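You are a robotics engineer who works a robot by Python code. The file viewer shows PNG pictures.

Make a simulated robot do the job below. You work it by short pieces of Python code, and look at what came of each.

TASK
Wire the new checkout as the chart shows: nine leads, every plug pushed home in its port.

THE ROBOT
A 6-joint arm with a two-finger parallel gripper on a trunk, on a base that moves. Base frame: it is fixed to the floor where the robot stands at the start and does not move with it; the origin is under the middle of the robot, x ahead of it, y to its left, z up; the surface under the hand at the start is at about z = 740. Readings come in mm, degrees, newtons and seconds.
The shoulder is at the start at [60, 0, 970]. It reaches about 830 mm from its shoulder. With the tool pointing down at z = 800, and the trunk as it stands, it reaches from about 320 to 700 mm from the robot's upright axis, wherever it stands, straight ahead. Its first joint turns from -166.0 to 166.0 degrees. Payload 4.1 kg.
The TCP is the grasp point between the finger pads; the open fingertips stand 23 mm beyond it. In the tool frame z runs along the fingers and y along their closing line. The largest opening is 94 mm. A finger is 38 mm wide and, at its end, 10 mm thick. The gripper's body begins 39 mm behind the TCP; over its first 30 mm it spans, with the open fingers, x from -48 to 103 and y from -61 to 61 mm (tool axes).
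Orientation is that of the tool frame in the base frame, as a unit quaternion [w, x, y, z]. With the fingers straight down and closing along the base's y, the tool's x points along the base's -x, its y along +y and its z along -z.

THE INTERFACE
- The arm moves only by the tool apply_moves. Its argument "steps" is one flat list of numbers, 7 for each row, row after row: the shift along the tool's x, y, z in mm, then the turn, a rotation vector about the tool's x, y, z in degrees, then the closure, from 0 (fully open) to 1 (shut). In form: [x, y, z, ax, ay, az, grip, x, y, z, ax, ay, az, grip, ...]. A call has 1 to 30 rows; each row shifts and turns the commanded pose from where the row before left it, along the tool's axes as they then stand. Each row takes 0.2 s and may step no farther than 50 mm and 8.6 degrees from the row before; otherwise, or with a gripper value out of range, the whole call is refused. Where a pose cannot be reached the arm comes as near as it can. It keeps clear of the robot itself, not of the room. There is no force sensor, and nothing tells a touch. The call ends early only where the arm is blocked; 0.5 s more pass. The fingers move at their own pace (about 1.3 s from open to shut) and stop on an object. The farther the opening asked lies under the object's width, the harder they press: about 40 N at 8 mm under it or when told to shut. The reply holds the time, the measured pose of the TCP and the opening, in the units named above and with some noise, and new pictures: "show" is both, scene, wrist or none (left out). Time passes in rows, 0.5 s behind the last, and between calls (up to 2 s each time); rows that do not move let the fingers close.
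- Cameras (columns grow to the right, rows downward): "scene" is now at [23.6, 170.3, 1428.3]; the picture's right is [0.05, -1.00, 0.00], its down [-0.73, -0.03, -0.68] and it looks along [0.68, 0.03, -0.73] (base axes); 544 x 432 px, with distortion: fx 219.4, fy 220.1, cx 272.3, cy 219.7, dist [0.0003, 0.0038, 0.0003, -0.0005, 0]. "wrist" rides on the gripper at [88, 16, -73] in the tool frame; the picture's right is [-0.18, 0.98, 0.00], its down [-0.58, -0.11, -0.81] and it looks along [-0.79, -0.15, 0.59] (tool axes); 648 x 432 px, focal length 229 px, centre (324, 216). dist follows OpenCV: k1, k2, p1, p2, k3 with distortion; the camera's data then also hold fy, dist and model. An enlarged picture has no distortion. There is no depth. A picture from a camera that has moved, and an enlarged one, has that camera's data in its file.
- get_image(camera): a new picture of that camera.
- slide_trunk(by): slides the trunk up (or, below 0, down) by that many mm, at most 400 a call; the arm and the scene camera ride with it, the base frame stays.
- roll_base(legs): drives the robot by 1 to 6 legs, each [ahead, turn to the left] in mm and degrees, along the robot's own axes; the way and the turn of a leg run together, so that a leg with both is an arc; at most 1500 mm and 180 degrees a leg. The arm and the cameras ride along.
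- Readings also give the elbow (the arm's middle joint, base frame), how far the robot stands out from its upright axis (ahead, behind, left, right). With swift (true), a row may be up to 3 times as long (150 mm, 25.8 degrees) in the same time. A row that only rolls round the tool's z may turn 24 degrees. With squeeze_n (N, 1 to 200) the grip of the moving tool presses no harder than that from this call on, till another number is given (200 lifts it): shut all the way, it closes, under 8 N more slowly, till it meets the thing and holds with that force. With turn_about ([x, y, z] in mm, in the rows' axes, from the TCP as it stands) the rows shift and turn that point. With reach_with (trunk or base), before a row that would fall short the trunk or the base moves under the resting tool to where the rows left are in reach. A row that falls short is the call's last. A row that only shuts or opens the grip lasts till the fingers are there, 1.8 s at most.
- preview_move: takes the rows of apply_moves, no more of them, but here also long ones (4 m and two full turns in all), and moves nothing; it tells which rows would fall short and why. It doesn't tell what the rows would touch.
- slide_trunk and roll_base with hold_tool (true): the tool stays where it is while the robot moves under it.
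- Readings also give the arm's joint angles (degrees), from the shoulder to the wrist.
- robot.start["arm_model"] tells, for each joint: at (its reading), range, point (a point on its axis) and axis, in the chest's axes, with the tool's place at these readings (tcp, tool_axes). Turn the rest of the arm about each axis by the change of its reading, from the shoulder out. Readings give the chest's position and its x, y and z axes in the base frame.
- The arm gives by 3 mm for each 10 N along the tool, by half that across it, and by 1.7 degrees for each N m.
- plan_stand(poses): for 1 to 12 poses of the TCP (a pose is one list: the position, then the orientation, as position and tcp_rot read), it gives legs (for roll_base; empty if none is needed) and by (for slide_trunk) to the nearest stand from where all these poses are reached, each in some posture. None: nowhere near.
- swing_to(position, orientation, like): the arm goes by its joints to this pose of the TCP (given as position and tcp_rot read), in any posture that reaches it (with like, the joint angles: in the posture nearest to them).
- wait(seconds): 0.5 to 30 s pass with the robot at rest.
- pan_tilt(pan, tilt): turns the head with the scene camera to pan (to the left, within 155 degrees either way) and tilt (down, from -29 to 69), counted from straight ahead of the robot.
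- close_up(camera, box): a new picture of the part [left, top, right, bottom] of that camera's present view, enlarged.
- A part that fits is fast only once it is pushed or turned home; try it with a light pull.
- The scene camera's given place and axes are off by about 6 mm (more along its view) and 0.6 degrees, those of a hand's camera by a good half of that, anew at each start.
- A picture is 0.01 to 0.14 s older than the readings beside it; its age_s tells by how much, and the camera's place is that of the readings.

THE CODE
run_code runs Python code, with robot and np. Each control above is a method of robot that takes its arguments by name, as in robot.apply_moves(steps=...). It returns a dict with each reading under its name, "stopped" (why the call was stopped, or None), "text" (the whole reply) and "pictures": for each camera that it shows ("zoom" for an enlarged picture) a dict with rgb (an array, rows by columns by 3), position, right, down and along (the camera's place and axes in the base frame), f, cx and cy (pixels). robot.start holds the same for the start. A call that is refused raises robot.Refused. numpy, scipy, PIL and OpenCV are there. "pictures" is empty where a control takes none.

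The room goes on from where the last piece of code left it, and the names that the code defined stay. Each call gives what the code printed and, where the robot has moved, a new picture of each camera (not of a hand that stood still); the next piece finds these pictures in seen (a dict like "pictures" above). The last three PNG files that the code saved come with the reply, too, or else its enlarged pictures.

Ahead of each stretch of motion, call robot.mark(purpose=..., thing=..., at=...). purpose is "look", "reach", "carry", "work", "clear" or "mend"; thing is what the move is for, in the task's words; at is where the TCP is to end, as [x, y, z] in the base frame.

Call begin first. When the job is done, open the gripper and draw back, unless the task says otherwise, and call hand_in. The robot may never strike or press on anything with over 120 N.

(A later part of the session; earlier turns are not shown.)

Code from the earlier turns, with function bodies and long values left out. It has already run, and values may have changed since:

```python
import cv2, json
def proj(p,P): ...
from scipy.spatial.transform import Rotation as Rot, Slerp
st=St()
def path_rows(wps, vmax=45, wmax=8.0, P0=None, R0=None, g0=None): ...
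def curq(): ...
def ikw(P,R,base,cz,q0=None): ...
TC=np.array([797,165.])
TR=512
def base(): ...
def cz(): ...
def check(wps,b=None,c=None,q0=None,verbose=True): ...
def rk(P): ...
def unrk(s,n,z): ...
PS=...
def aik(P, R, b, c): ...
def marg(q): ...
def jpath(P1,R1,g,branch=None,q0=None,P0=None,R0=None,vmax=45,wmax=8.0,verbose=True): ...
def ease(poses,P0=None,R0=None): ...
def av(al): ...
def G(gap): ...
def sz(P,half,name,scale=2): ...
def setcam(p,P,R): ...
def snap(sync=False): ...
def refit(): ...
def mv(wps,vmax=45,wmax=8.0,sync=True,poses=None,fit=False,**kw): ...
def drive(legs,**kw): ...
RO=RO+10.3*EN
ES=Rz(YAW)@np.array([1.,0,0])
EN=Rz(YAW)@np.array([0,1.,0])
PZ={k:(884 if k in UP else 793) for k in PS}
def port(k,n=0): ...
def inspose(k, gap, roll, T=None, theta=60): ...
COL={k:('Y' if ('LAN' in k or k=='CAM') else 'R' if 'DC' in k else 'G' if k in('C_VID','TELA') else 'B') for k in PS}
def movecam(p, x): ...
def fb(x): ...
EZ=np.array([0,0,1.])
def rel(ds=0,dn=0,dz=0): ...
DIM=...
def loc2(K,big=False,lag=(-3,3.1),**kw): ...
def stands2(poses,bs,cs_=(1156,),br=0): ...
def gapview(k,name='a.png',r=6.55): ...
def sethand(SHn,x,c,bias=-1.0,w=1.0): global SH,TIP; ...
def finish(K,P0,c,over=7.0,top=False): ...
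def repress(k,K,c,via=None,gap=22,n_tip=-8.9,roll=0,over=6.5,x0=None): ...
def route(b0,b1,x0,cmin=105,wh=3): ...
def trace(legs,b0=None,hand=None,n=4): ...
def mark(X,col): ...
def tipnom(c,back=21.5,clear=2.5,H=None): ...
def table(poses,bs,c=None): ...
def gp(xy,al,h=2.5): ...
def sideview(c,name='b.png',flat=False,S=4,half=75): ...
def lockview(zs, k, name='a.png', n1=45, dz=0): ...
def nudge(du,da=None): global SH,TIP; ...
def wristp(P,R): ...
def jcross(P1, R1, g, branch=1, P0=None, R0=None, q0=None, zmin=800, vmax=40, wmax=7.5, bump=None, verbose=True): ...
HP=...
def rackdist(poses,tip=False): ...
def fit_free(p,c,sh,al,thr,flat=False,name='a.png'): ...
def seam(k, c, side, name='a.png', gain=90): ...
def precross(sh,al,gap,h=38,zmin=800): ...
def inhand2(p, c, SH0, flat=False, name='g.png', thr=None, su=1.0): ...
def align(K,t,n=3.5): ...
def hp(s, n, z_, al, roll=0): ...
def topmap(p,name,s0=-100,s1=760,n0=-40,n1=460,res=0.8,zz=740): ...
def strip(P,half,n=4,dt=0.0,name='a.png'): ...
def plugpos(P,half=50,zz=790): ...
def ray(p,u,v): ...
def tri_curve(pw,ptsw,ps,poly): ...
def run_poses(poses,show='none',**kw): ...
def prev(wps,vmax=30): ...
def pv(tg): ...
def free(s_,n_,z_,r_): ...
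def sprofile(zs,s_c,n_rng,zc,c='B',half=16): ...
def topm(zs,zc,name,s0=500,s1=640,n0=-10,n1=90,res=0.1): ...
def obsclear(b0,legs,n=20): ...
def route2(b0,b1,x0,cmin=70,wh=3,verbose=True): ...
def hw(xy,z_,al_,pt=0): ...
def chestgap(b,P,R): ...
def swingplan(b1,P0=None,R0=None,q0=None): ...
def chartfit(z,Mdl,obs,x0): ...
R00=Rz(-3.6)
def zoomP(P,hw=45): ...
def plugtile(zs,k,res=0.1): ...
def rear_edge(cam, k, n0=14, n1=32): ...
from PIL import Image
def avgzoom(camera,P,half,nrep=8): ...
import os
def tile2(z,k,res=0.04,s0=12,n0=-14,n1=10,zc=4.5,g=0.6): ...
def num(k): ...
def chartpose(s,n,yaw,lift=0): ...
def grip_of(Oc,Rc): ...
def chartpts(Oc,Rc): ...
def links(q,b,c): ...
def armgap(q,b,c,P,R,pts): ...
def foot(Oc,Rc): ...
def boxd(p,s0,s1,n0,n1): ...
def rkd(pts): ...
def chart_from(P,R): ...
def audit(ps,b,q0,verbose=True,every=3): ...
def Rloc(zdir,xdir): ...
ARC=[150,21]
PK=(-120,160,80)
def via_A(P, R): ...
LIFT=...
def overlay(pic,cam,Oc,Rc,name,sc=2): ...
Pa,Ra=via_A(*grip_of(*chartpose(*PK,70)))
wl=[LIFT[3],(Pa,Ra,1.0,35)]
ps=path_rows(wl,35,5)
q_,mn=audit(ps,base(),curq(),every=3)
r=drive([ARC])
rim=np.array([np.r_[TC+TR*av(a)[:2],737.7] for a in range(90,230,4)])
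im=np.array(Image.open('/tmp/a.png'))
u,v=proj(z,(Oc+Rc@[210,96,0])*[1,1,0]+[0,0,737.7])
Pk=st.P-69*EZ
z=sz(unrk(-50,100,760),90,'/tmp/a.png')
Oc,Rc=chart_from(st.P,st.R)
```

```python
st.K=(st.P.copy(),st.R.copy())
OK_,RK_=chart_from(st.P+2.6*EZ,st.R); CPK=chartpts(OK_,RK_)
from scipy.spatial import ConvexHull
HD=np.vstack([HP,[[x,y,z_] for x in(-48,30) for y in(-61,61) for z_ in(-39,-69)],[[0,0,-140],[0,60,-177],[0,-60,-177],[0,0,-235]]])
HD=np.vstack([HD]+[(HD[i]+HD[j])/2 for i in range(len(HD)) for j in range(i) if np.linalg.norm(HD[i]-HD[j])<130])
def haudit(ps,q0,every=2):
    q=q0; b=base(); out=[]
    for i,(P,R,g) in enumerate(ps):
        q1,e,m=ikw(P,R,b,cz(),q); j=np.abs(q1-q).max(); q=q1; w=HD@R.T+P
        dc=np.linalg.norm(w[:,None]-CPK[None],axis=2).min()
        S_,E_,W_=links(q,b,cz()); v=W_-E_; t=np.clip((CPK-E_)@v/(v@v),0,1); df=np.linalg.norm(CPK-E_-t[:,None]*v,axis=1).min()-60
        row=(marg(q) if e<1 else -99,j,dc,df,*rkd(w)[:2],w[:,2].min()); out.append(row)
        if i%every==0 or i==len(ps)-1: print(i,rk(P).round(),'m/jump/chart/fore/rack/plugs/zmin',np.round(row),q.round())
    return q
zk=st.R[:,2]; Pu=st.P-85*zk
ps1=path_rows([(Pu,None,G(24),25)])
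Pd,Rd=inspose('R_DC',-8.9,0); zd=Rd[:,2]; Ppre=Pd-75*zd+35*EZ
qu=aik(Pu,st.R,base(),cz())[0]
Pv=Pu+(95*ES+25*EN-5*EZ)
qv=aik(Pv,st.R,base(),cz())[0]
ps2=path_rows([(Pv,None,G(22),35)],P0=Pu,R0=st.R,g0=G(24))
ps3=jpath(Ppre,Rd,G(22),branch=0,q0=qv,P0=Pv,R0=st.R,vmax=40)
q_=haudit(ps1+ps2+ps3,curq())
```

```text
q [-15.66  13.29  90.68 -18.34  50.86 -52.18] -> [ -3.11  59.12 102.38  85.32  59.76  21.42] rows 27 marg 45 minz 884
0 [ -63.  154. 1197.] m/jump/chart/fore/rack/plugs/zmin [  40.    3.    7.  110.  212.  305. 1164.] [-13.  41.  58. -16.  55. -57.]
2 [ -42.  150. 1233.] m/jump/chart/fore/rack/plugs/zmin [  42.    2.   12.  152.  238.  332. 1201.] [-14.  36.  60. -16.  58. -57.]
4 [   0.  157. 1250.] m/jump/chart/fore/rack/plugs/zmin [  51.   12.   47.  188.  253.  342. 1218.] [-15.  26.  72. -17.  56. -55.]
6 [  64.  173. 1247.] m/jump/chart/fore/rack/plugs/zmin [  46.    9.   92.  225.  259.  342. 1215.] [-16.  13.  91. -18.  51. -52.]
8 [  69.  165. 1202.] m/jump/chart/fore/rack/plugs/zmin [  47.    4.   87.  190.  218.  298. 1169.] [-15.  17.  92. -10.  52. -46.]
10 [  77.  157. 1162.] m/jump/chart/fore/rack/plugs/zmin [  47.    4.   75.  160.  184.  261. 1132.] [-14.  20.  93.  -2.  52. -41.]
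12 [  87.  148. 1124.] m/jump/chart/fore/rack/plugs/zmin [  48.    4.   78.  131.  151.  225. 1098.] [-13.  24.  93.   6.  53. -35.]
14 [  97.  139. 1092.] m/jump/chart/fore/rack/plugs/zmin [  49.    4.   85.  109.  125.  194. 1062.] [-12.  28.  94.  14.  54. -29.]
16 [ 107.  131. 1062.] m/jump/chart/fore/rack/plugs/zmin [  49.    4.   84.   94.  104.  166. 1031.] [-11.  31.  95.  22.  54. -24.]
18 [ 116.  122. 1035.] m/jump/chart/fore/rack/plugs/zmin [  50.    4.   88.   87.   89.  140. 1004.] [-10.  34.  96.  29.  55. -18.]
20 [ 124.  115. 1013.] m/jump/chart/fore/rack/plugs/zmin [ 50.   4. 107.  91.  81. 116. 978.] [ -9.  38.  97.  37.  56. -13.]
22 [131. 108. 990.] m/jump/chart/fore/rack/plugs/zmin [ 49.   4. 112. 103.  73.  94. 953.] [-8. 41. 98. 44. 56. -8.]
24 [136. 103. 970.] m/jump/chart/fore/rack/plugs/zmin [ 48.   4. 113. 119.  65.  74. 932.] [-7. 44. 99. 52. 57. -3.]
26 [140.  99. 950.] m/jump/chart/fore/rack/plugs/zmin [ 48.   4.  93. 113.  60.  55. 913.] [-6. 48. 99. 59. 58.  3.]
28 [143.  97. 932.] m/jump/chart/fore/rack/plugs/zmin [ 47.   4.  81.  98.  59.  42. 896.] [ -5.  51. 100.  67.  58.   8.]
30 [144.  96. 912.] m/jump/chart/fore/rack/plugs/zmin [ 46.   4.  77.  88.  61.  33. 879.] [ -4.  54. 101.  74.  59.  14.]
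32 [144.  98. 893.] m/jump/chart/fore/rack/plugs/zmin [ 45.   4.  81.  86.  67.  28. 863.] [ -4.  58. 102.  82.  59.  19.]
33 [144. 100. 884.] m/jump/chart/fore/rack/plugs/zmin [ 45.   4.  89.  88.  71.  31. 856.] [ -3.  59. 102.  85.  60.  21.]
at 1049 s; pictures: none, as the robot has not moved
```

```python
robot.mark(purpose='mend', thing='press home the red plug in router DC', at=list(Pd))
mv([(st.P+1.5*EZ,None,1.0),(st.P+1.5*EZ,None,G(24))],sync=False) if False else None
allp=[(st.P.copy(),st.R.copy(),G(24))]+ps1+ps2+ps3
r=run_poses(allp[:1]+ease(allp[1:]),'none'); st.hist=[]; snap(True); print(r['time'],r['finger_gap'],st.e,st.er,curq()); refit()
print(st.x)
Image.fromarray(cv2.resize(st.W['rgb'],None,fx=2,fy=2,interpolation=cv2.INTER_CUBIC)).save('/tmp/w.png')
z=sz(unrk(100,100,830),80,'/tmp/a.png')
```

```text
1057.5 22.1 [-0.3  -0.69  0.11] [0.05 0.21 0.41] [ -3.5  59.1 102.2  85.1  59.7  21.5]
refit n=1 [-0.3  -0.69  0.11  0.05  0.21  0.41]
[-0.87  0.16  1.18  0.03 -0.32 -0.09]
at 1058 s; pictures: scene, wrist, w.png, a.png
```

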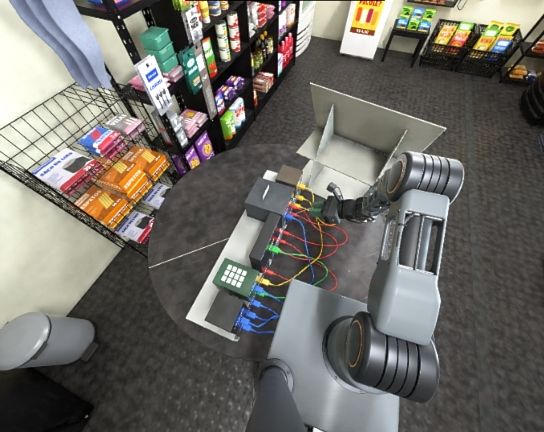

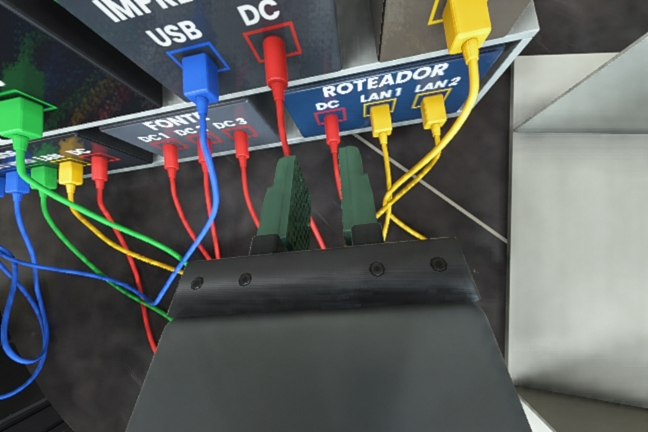

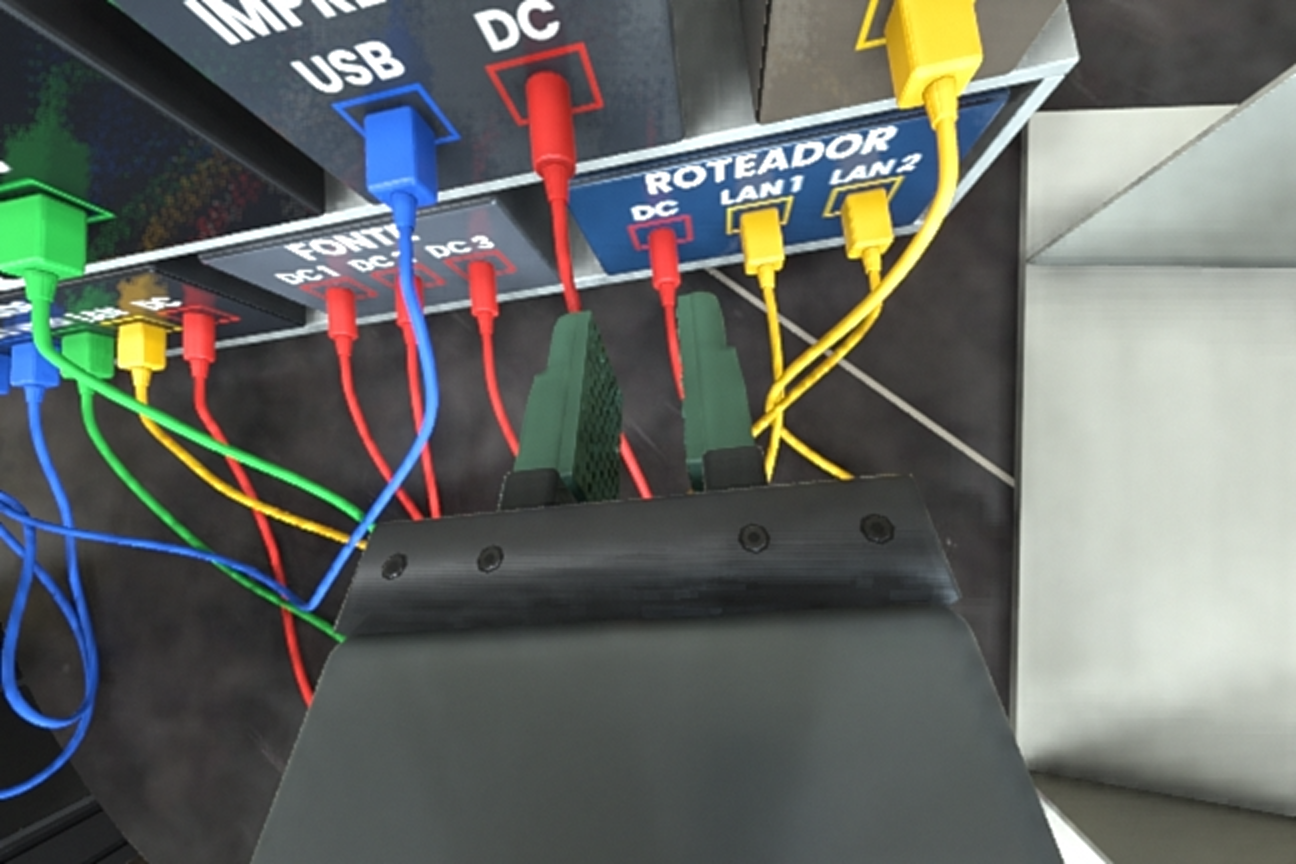

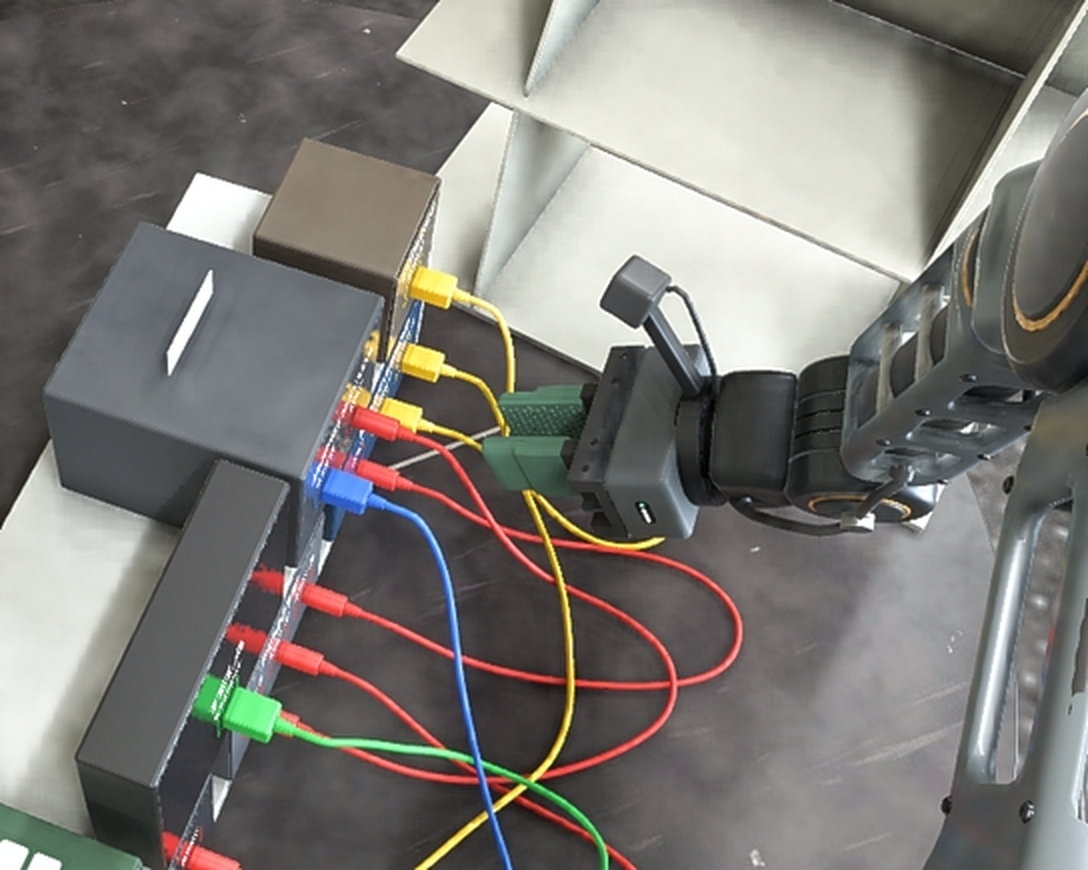

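```python
K=['R_DC','R_LAN1','I_DC','R_LAN2','F_DC3','I_USB']
t=loc2(K,big=True); print(t)
cam=movecam(st.W,st.x)
# scene camera check on known plugs
for k in ['R_DC','I_DC','R_LAN1','I_USB','F_DC3']:
    print(k,(proj(z,port(k,35.5))*2).round())
```

```text
frames [('R_DC', 73), ('R_LAN1', 68), ('I_DC', 71), ('R_LAN2', 68), ('F_DC3', 72), ('I_USB', 64)] rms 0.09 x [ 1.73  5.11  0.59 -0.41 -0.21 -0.16] TIP [ 2.   59.44 73.66]
[ 2.   59.44 73.66]
R_DC [417. 491.]
I_DC [422. 441.]
R_LAN1 [440. 434.]
I_USB [393. 510.]
F_DC3 [367. 617.]
at 1058 s; pictures: 2303_zoom.png, 2304_zoom.png, 2305_zoom.png
```

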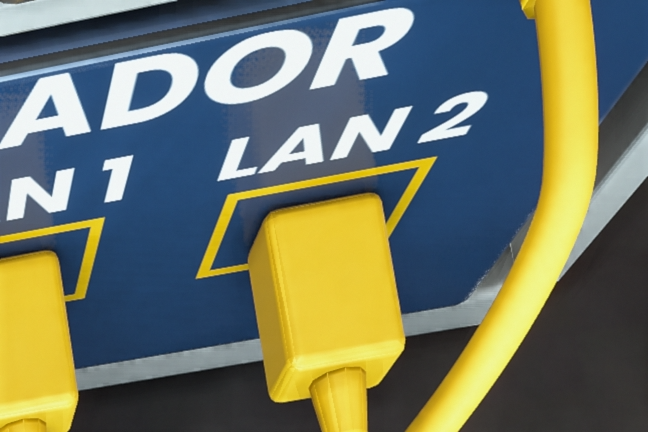

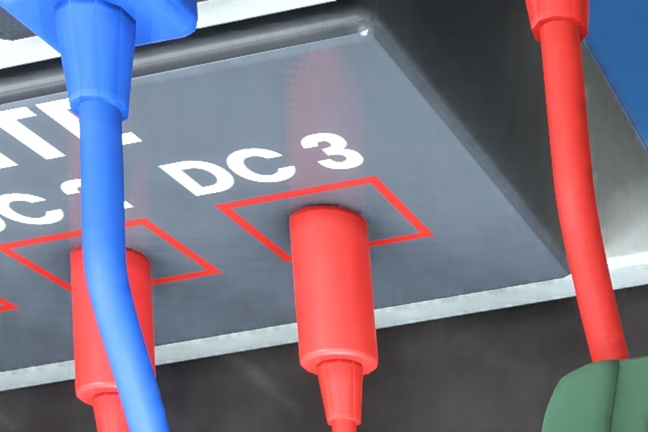

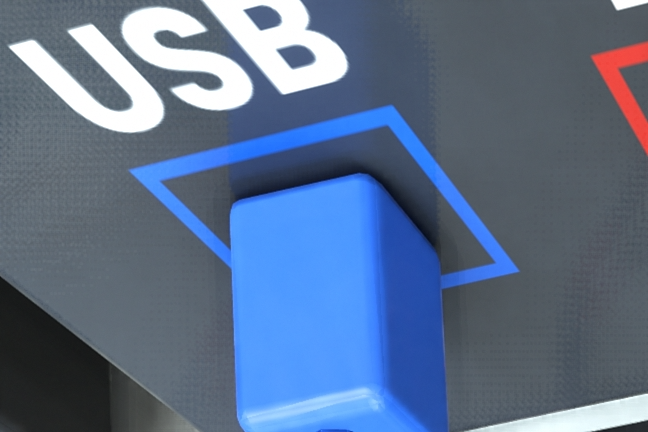

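```python
zz=dict(z); zz['position']=z['position']+st.x[0]*ES+st.x[1]*EN
print([(proj(zz,port(k,35.5))*2).round() for k in ['R_DC','I_DC','R_LAN1','I_USB','F_DC3']])
obs=np.array([[402,485],[410,432],[428,426],[382,503],[359,612]])/2
off=np.mean(obs-np.array([proj(zz,port(k,35.5)) for k in ['R_DC','I_DC','R_LAN1','I_USB','F_DC3']]),0); print(off)
poly=np.array([[410,432],[432,442],[450,458],[465,482],[478,508],[497,532],[520,558],[550,580],[600,603],[650,637],[673,680]])/2-off
print('I_DC'); C1=tri_curve(cam,np.array([[559,215],[562,250],[567,280],[574,305],[624,442],[634,465],[645,492]])/2,zz,poly)
poly=np.array([[382,503],[410,515],[432,540],[447,580],[455,630],[462,700],[473,760],[490,820]])/2-off
print('I_USB'); C2=tri_curve(cam,np.array([[405,240],[412,290],[425,340],[433,400],[420,450],[380,505],[345,555]])/2,zz,poly)
poly=np.array([[470,298],[495,310],[508,335],[512,390],[515,440],[530,490]])/2-off
print('CAM'); C3=tri_curve(cam,np.array([[946,130],[947,180],[925,235],[880,292],[830,340],[785,380]])/2,zz,poly)
gapview('R_DC','/tmp/a.png'); gapview('F_DC3','/tmp/b.png')
Image.fromarray(np.hstack([np.array(Image.open('/tmp/a.png')),np.array(Image.open('/tmp/b.png'))])).save('/tmp/c.png')
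os.remove('/tmp/a.png'); os.remove('/tmp/b.png')
```

```text
[array([411., 486.]), array([414., 435.]), array([434., 429.]), array([386., 505.]), array([360., 612.])]
[-2.26 -0.91]
I_DC
[167.  41. 882.] 0.2
[168.  51. 879.] 0.2
[168.  58. 875.] 0.2
[168.  63. 869.] 0.2
[169. 102. 808.] 0.3
[168. 112. 796.] 0.2
[166. 125. 782.] 0.1
I_USB
[217.  39. 881.] 0.2
[217.  54. 878.] 0.4
[220.  67. 868.] 0.1
[231.  83. 849.] 0.3
[253.  98. 827.] 0.4
[290. 119. 806.] 0.3
[323. 142. 790.] 0.1
CAM
[ 63.  40. 884.] 0.1
[ 65.  53. 883.] 0.2
[ 68.  62. 874.] 0.2
[ 76.  71. 860.] 0.3
[ 88.  79. 843.] 0.4
[101.  87. 827.] 0.2
at 1058 s; pictures: c.png
```

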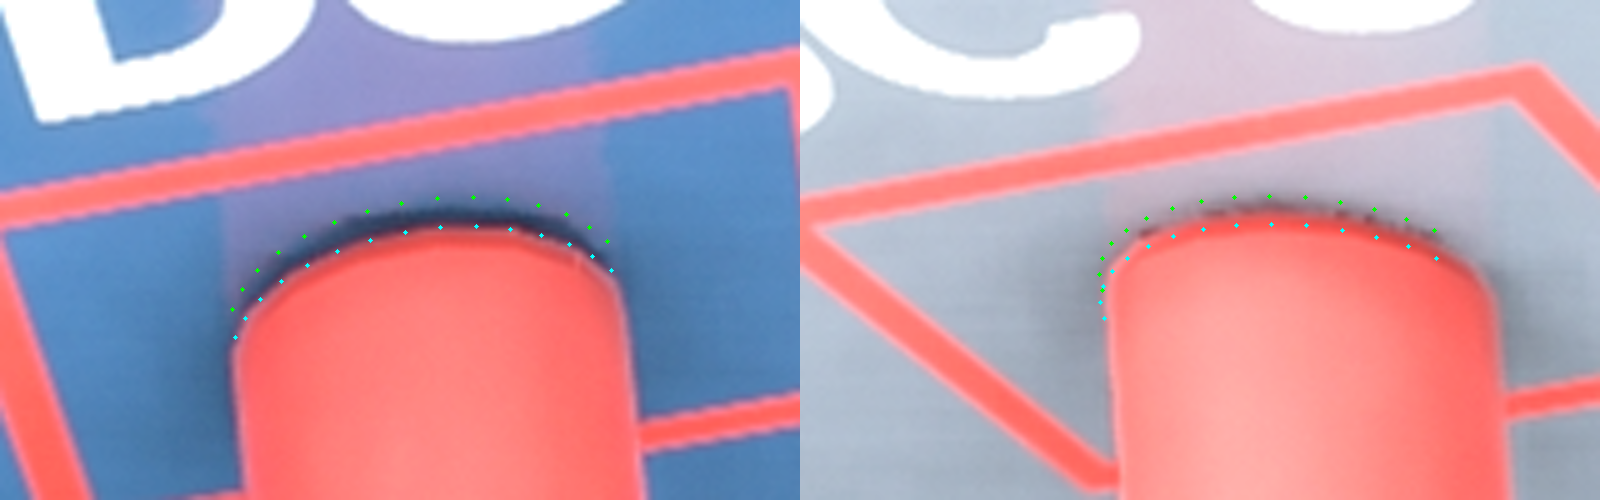

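```python
def seamtile(k,half=13,gain=170):
    c=COL[k]; top=DIM[c]['W']/2
    camn=movecam(st.W,st.x); u,v=proj(camn,port(k,0)+[0,0,top])
    if not(5<u<643 and 5<v<427): return None
    u=min(max(u,54),594); v=min(max(v,36),396)
    ims=[]
    for i in range(4):
        w=setcam(robot.close_up(camera='wrist',box=[int(u-54),int(v-36),int(u+54),int(v+36)])['pictures']['zoom'],st.P,st.R); ims.append(w['rgb'].astype(np.float32))
    cam=movecam(w,st.x); im=np.mean(ims,0)
    S,N=np.meshgrid(np.arange(half,-half,-0.065),np.arange(-5,7,0.05)); X=RO+(PS[k]+S)[...,None]*ES+N[...,None]*EN+[0,0,PZ[k]+top]
    uv=proj(cam,X.reshape(-1,3)).reshape(S.shape+(2,)).astype(np.float32)-0.5
    o=cv2.remap(im,uv[...,0],uv[...,1],cv2.INTER_CUBIC); o=(np.clip(o/gain,0,1)**0.7*255).astype(np.uint8)
    for n_,col in((0,(0,255,0)),(1,(0,255,255))):
        y=int((n_+5)/0.05); cv2.line(o,(0,y),(25,y),col,1); cv2.line(o,(375,y),(400,y),col,1)
    cv2.putText(o,k,(5,22),0,0.7,(255,255,255),2); return o
def seamsheet(keys,name,ncol=4):
    T_=[t_ for t_ in (seamtile(k) for k in keys) if t_ is not None]
    while len(T_)%ncol: T_.append(np.zeros_like(T_[0]))
    Image.fromarray(np.vstack([np.hstack(T_[i:i+ncol]) for i in range(0,len(T_),ncol)])).save(name)
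seamsheet(['R_DC','F_DC3','F_DC2','F_DC1','C_DC','I_DC','R_LAN1','R_LAN2','C_LAN','CAM','I_USB','TELA','C_VID','C_USB3'],'/tmp/c.png')
```

```text
at 1058 s; pictures: c.png
```

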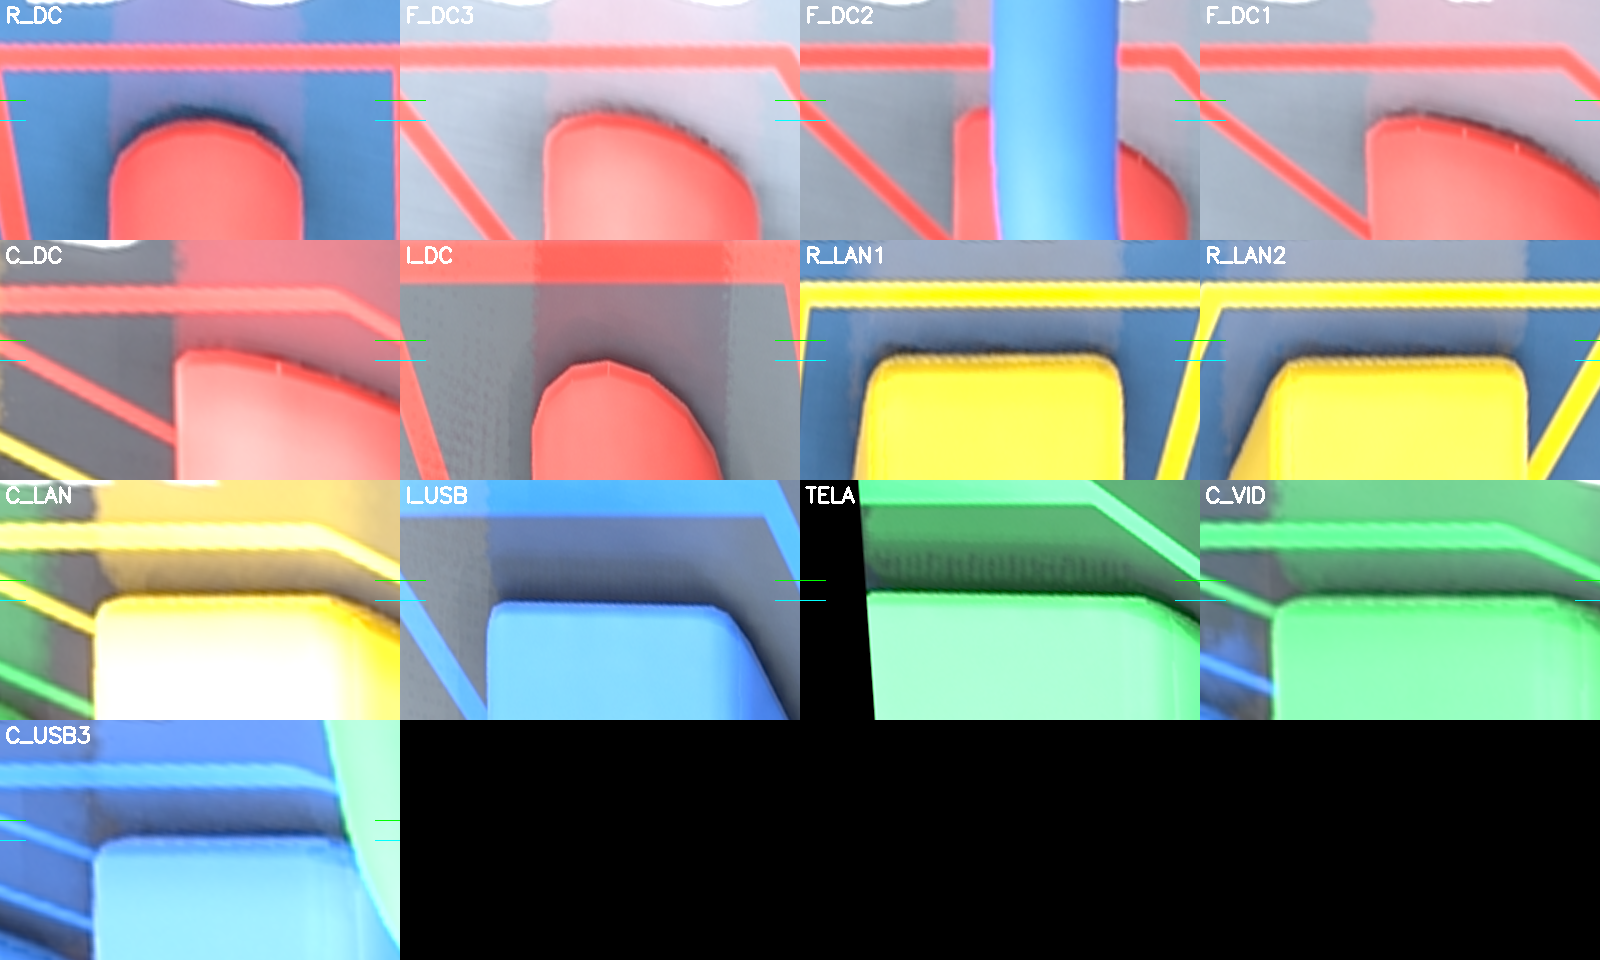

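```python
def tip_to(s_,n_,z_): return rel(s_-t[0],n_-t[1],z_-t[2])
Rc_=Rd@(st.vR.T@st.R)   # command so that the true tool is at Rd
print(np.degrees(Rot.from_matrix(Rc_@st.R.T).as_rotvec()))
wl=[(rel(-8,-4,-7),None,G(22),12),(tip_to(-6,17,23),None,G(22),20),(tip_to(0,-1.1,4.5),None,G(22),9)]
check(wl); prev(wl)
mv(wl,sync=False)
t=loc2(['R_DC','R_LAN1','R_LAN2','F_DC3','I_DC'])
Image.fromarray(cv2.resize(st.W['rgb'],None,fx=2,fy=2,interpolation=cv2.INTER_CUBIC)).save('/tmp/w.png')
z=sz(unrk(140,60,830),60,'/tmp/a.png')
```

```text
[ 0.37 -0.03 -0.26]
margin 46 err 0.2 maxjump 3 minJ5 57 [-11.01  71.73  91.14  93.36  57.37  19.6 ]
7 every row is in reach
t 1059.4 P [752.83 296.98 814.77] err [-0.23  0.81  0.86] [-0.03 -0.07 -0.39] gap 22.1 J [-11.3  71.4  91.7  93.9  57.2  19.4]
frames [('R_DC', 63), ('R_LAN1', 68), ('R_LAN2', 64), ('F_DC3', 57), ('I_DC', 48)] rms 0.22 x [ 2.37  6.19  2.95 -0.37 -0.18 -0.44] TIP [ 0.25 -0.03  6.84]
at 1059 s; pictures: scene, wrist, w.png, a.png
```

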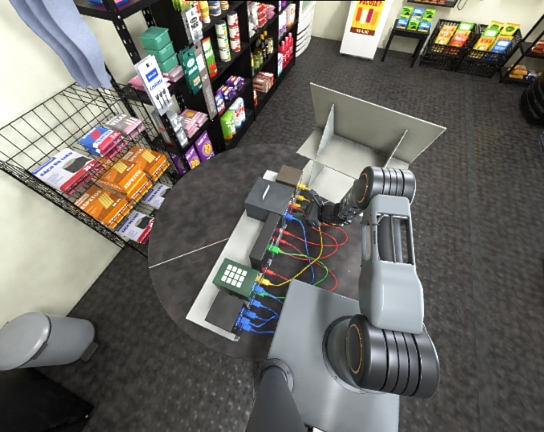

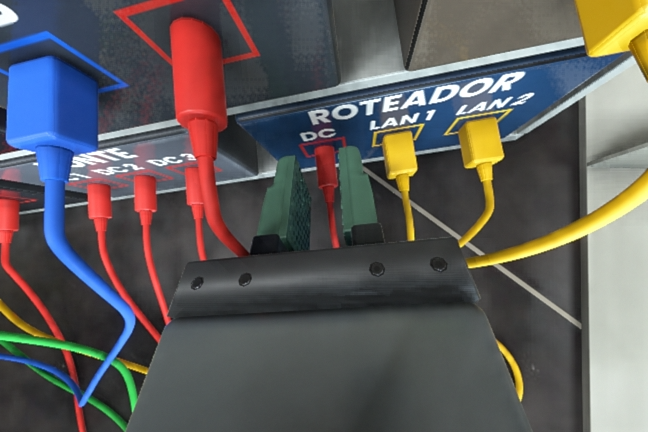

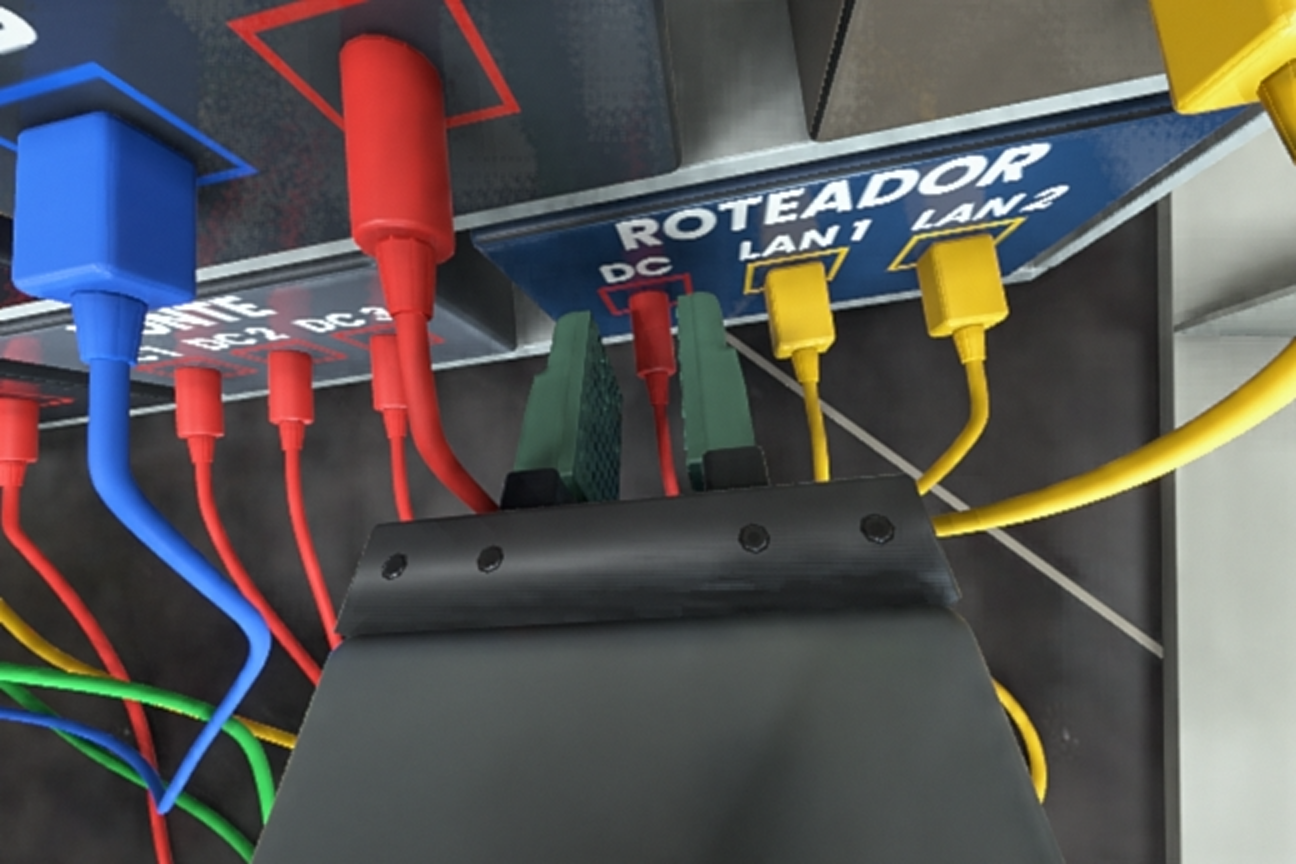

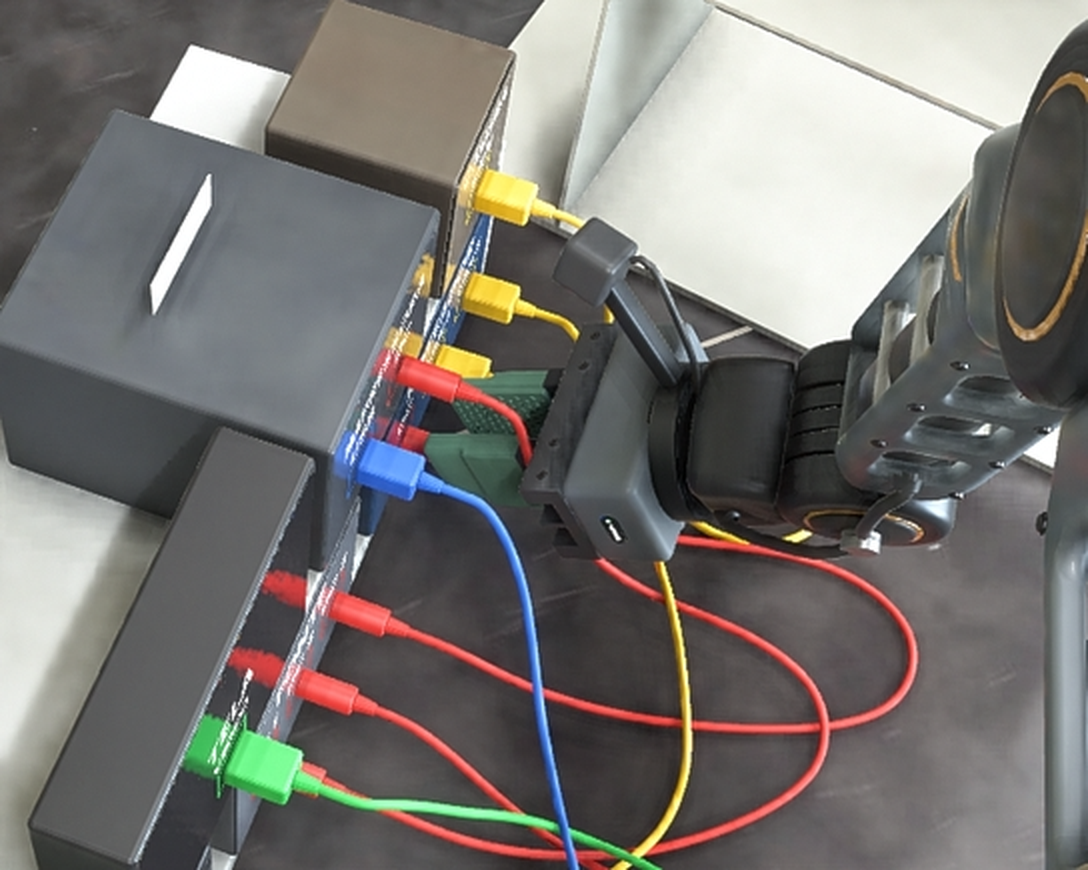

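```python
K=['R_DC','R_LAN1','R_LAN2','F_DC3']
d=np.array([0,-8.3,0.3])-t; Pg=rel(*d); print(d)
robot.mark(purpose='work', thing='press home the red plug in router DC', at=list(Pg-1*EN))
mv([(Pg,None,G(22),6),(Pg,None,1.0)],sync=False)
t0=loc2(K[1:],k0='R_DC'); gapview('R_DC','/tmp/g0.png')
Pp=Pg-6.5*EN
mv([(Pp,None,1.0,3.5),(Pp,None,1.0),(Pp,None,1.0)],sync=False)
t1=loc2(K[1:],lag=(0,8),k0='R_DC'); print('moved in by %.2f'%(t0[1]-t1[1])); gapview('R_DC','/tmp/g1.png')
Image.fromarray(np.hstack([np.array(Image.open('/tmp/g0.png')),np.array(Image.open('/tmp/g1.png'))])).save('/tmp/c.png')
os.remove('/tmp/g0.png'); os.remove('/tmp/g1.png')
```

```text
[-0.25 -8.27 -6.54]
t 1060.7 P [752.08 288.74 808.23] err [1.06 0.48 1.26] [-0.01 -0.07 -0.43] gap 11.2 J [-12.4  72.6  90.4  94.9  56.9  19.5]
frames [('R_LAN1', 67), ('R_LAN2', 65), ('F_DC3', 55)] rms 0.14 x [ 2.85  5.94  2.59 -0.42 -0.2  -0.45] TIP [ 0.59 -8.65 -0.02]
t 1061.6 P [751.69 282.25 808.23] err [0.86 5.99 0.58] [ 0.31 -0.31 -0.35] gap 11.2 J [-12.7  72.6  90.2  94.7  56.5  20.1]
frames [('R_LAN1', 67), ('R_LAN2', 65), ('F_DC3', 53)] rms 0.11 x [ 2.46 10.83  2.81 -0.11 -0.36 -0.43] TIP [ 0.59 -9.52 -0.08]
moved in by 0.87
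at 1062 s; pictures: scene, wrist, c.png
```

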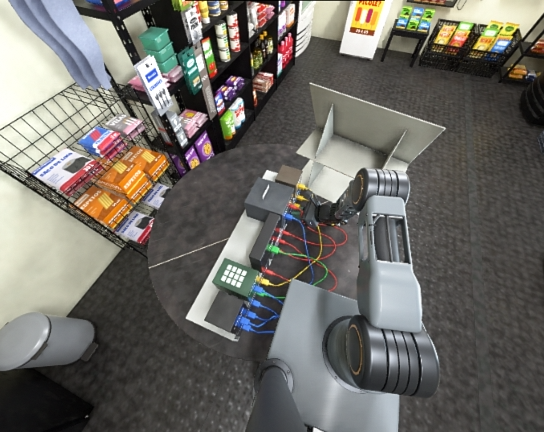

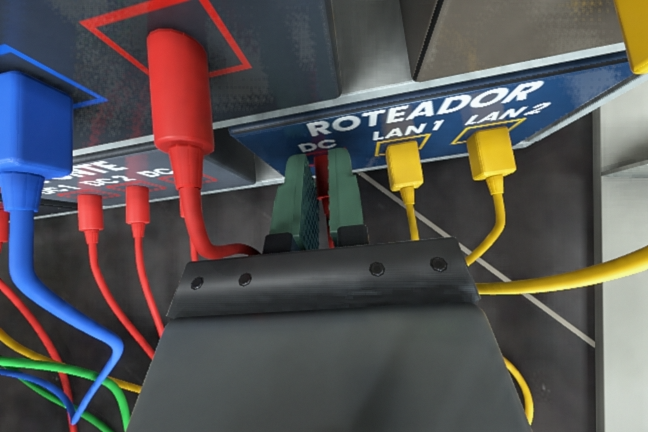

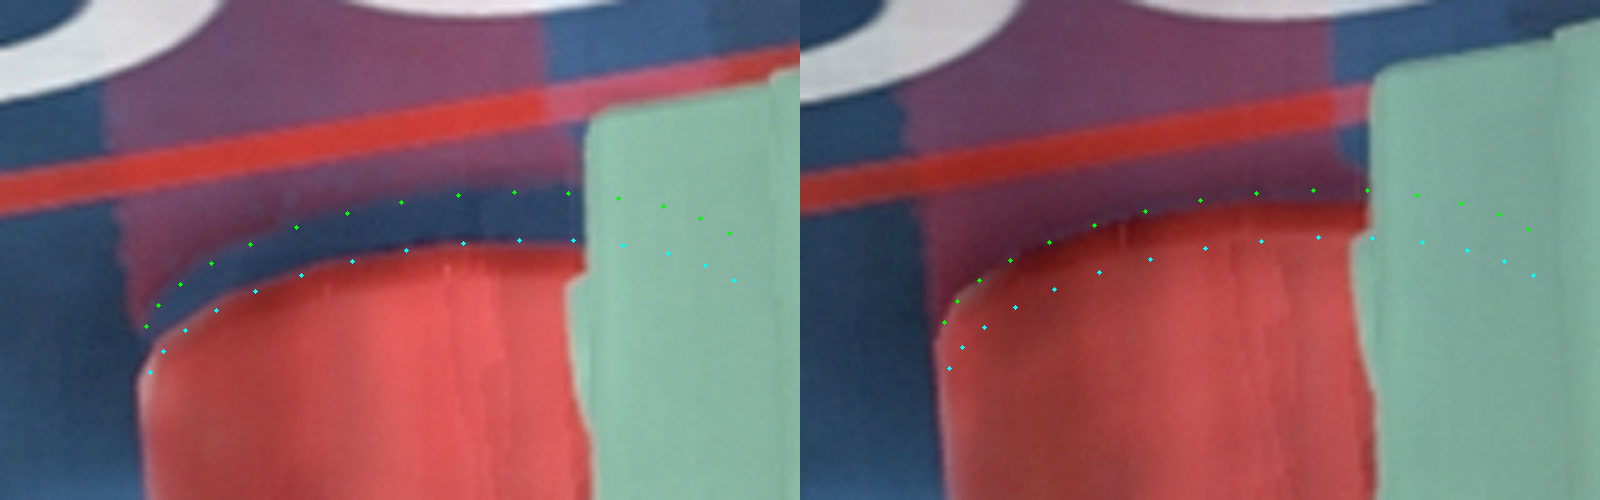

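```python
robot.mark(purpose='work', thing='try the red plug in router DC with a light pull', at=list(Pg+0.2*EN))
mv([(Pg+0.2*EN,None,1.0,4.0)],sync=False)
t2=loc2(K[1:],lag=(-9,0),k0='R_DC'); print('pulled',t2[1]-t1[1]); gapview('R_DC','/tmp/c.png')
```

```text
t 1062.4 P [752.1  288.94 808.23] err [ 0.45 -0.78  0.66] [-0.25 -0.19  0.  ] gap 11.2 J [-12.3  72.9  89.8  94.4  57.2  19.9]
frames [('R_LAN1', 67), ('R_LAN2', 64), ('F_DC3', 54)] rms 0.12 x [ 2.45  5.14  2.36 -0.56 -0.27 -0.21] TIP [ 0.6  -9.52 -0.06]
pulled 0.0038934010462696733
at 1062 s; pictures: scene, wrist, c.png
```

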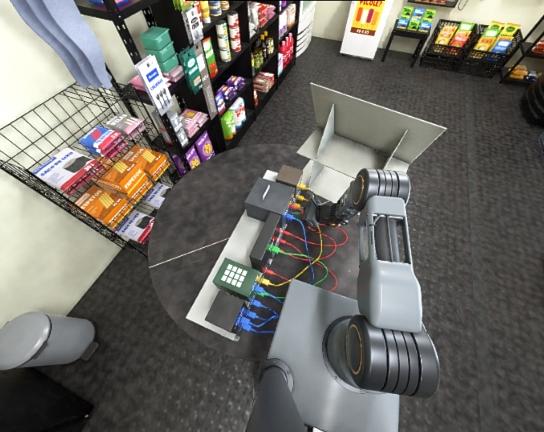

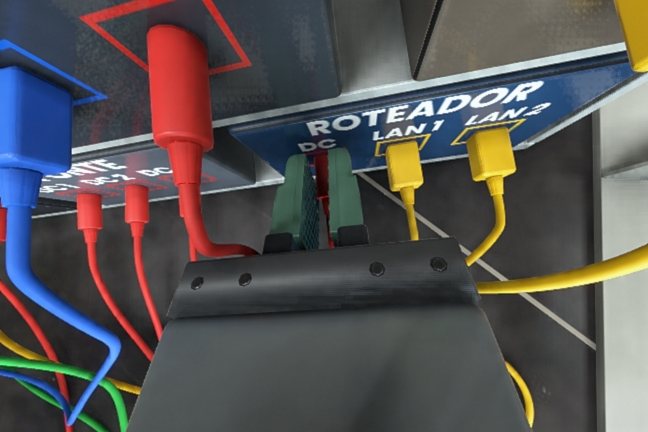

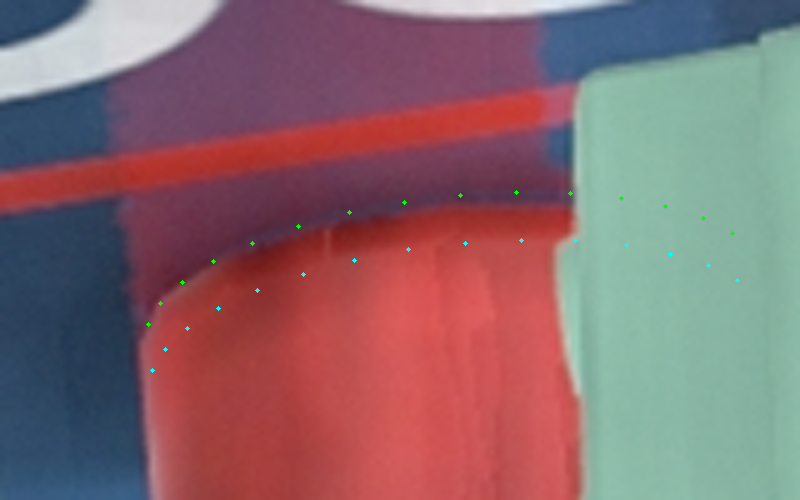

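```python
P0=rel(0,-1.2,0); Pback=Ppre+(Pg-Pd)*np.array([1,1,0])
robot.mark(purpose='clear', thing='the red plug in router DC', at=list(Pback))
zt=st.R[:,2].copy()
mv([(P0,None,1.0),(P0,None,G(20)),(P0-32*zt+6*EZ-2*ES,None,G(20),12),(Pback,None,G(22),22)],sync=False)
st.x=np.array([1.7,5.1,0.6,-0.41,-0.21,-0.16])
t=loc2(['R_DC','R_LAN1','I_DC','R_LAN2','F_DC3','I_USB'],big=True)
seamsheet(['R_DC','F_DC3','F_DC2','F_DC1','C_DC','I_DC','R_LAN1','R_LAN2','C_LAN','CAM','I_USB','TELA','C_VID','C_USB3'],'/tmp/c.png')
z=sz(unrk(140,60,830),70,'/tmp/a.png')
```

```text
t 1065.1 P [755.99 353.57 883.82] err [0.41 1.49 0.65] [-0.21 -0.05 -0.39] gap 22.0 J [ -3.8  59.1 102.   85.6  59.7  21.6]
frames [('R_DC', 73), ('R_LAN1', 68), ('I_DC', 72), ('R_LAN2', 68), ('F_DC3', 72), ('I_USB', 64)] rms 0.11 x [ 2.61  7.11  1.65 -0.65 -0.18 -0.43] TIP [ 0.25 56.91 74.88]
at 1065 s; pictures: scene, wrist, c.png, a.png
```

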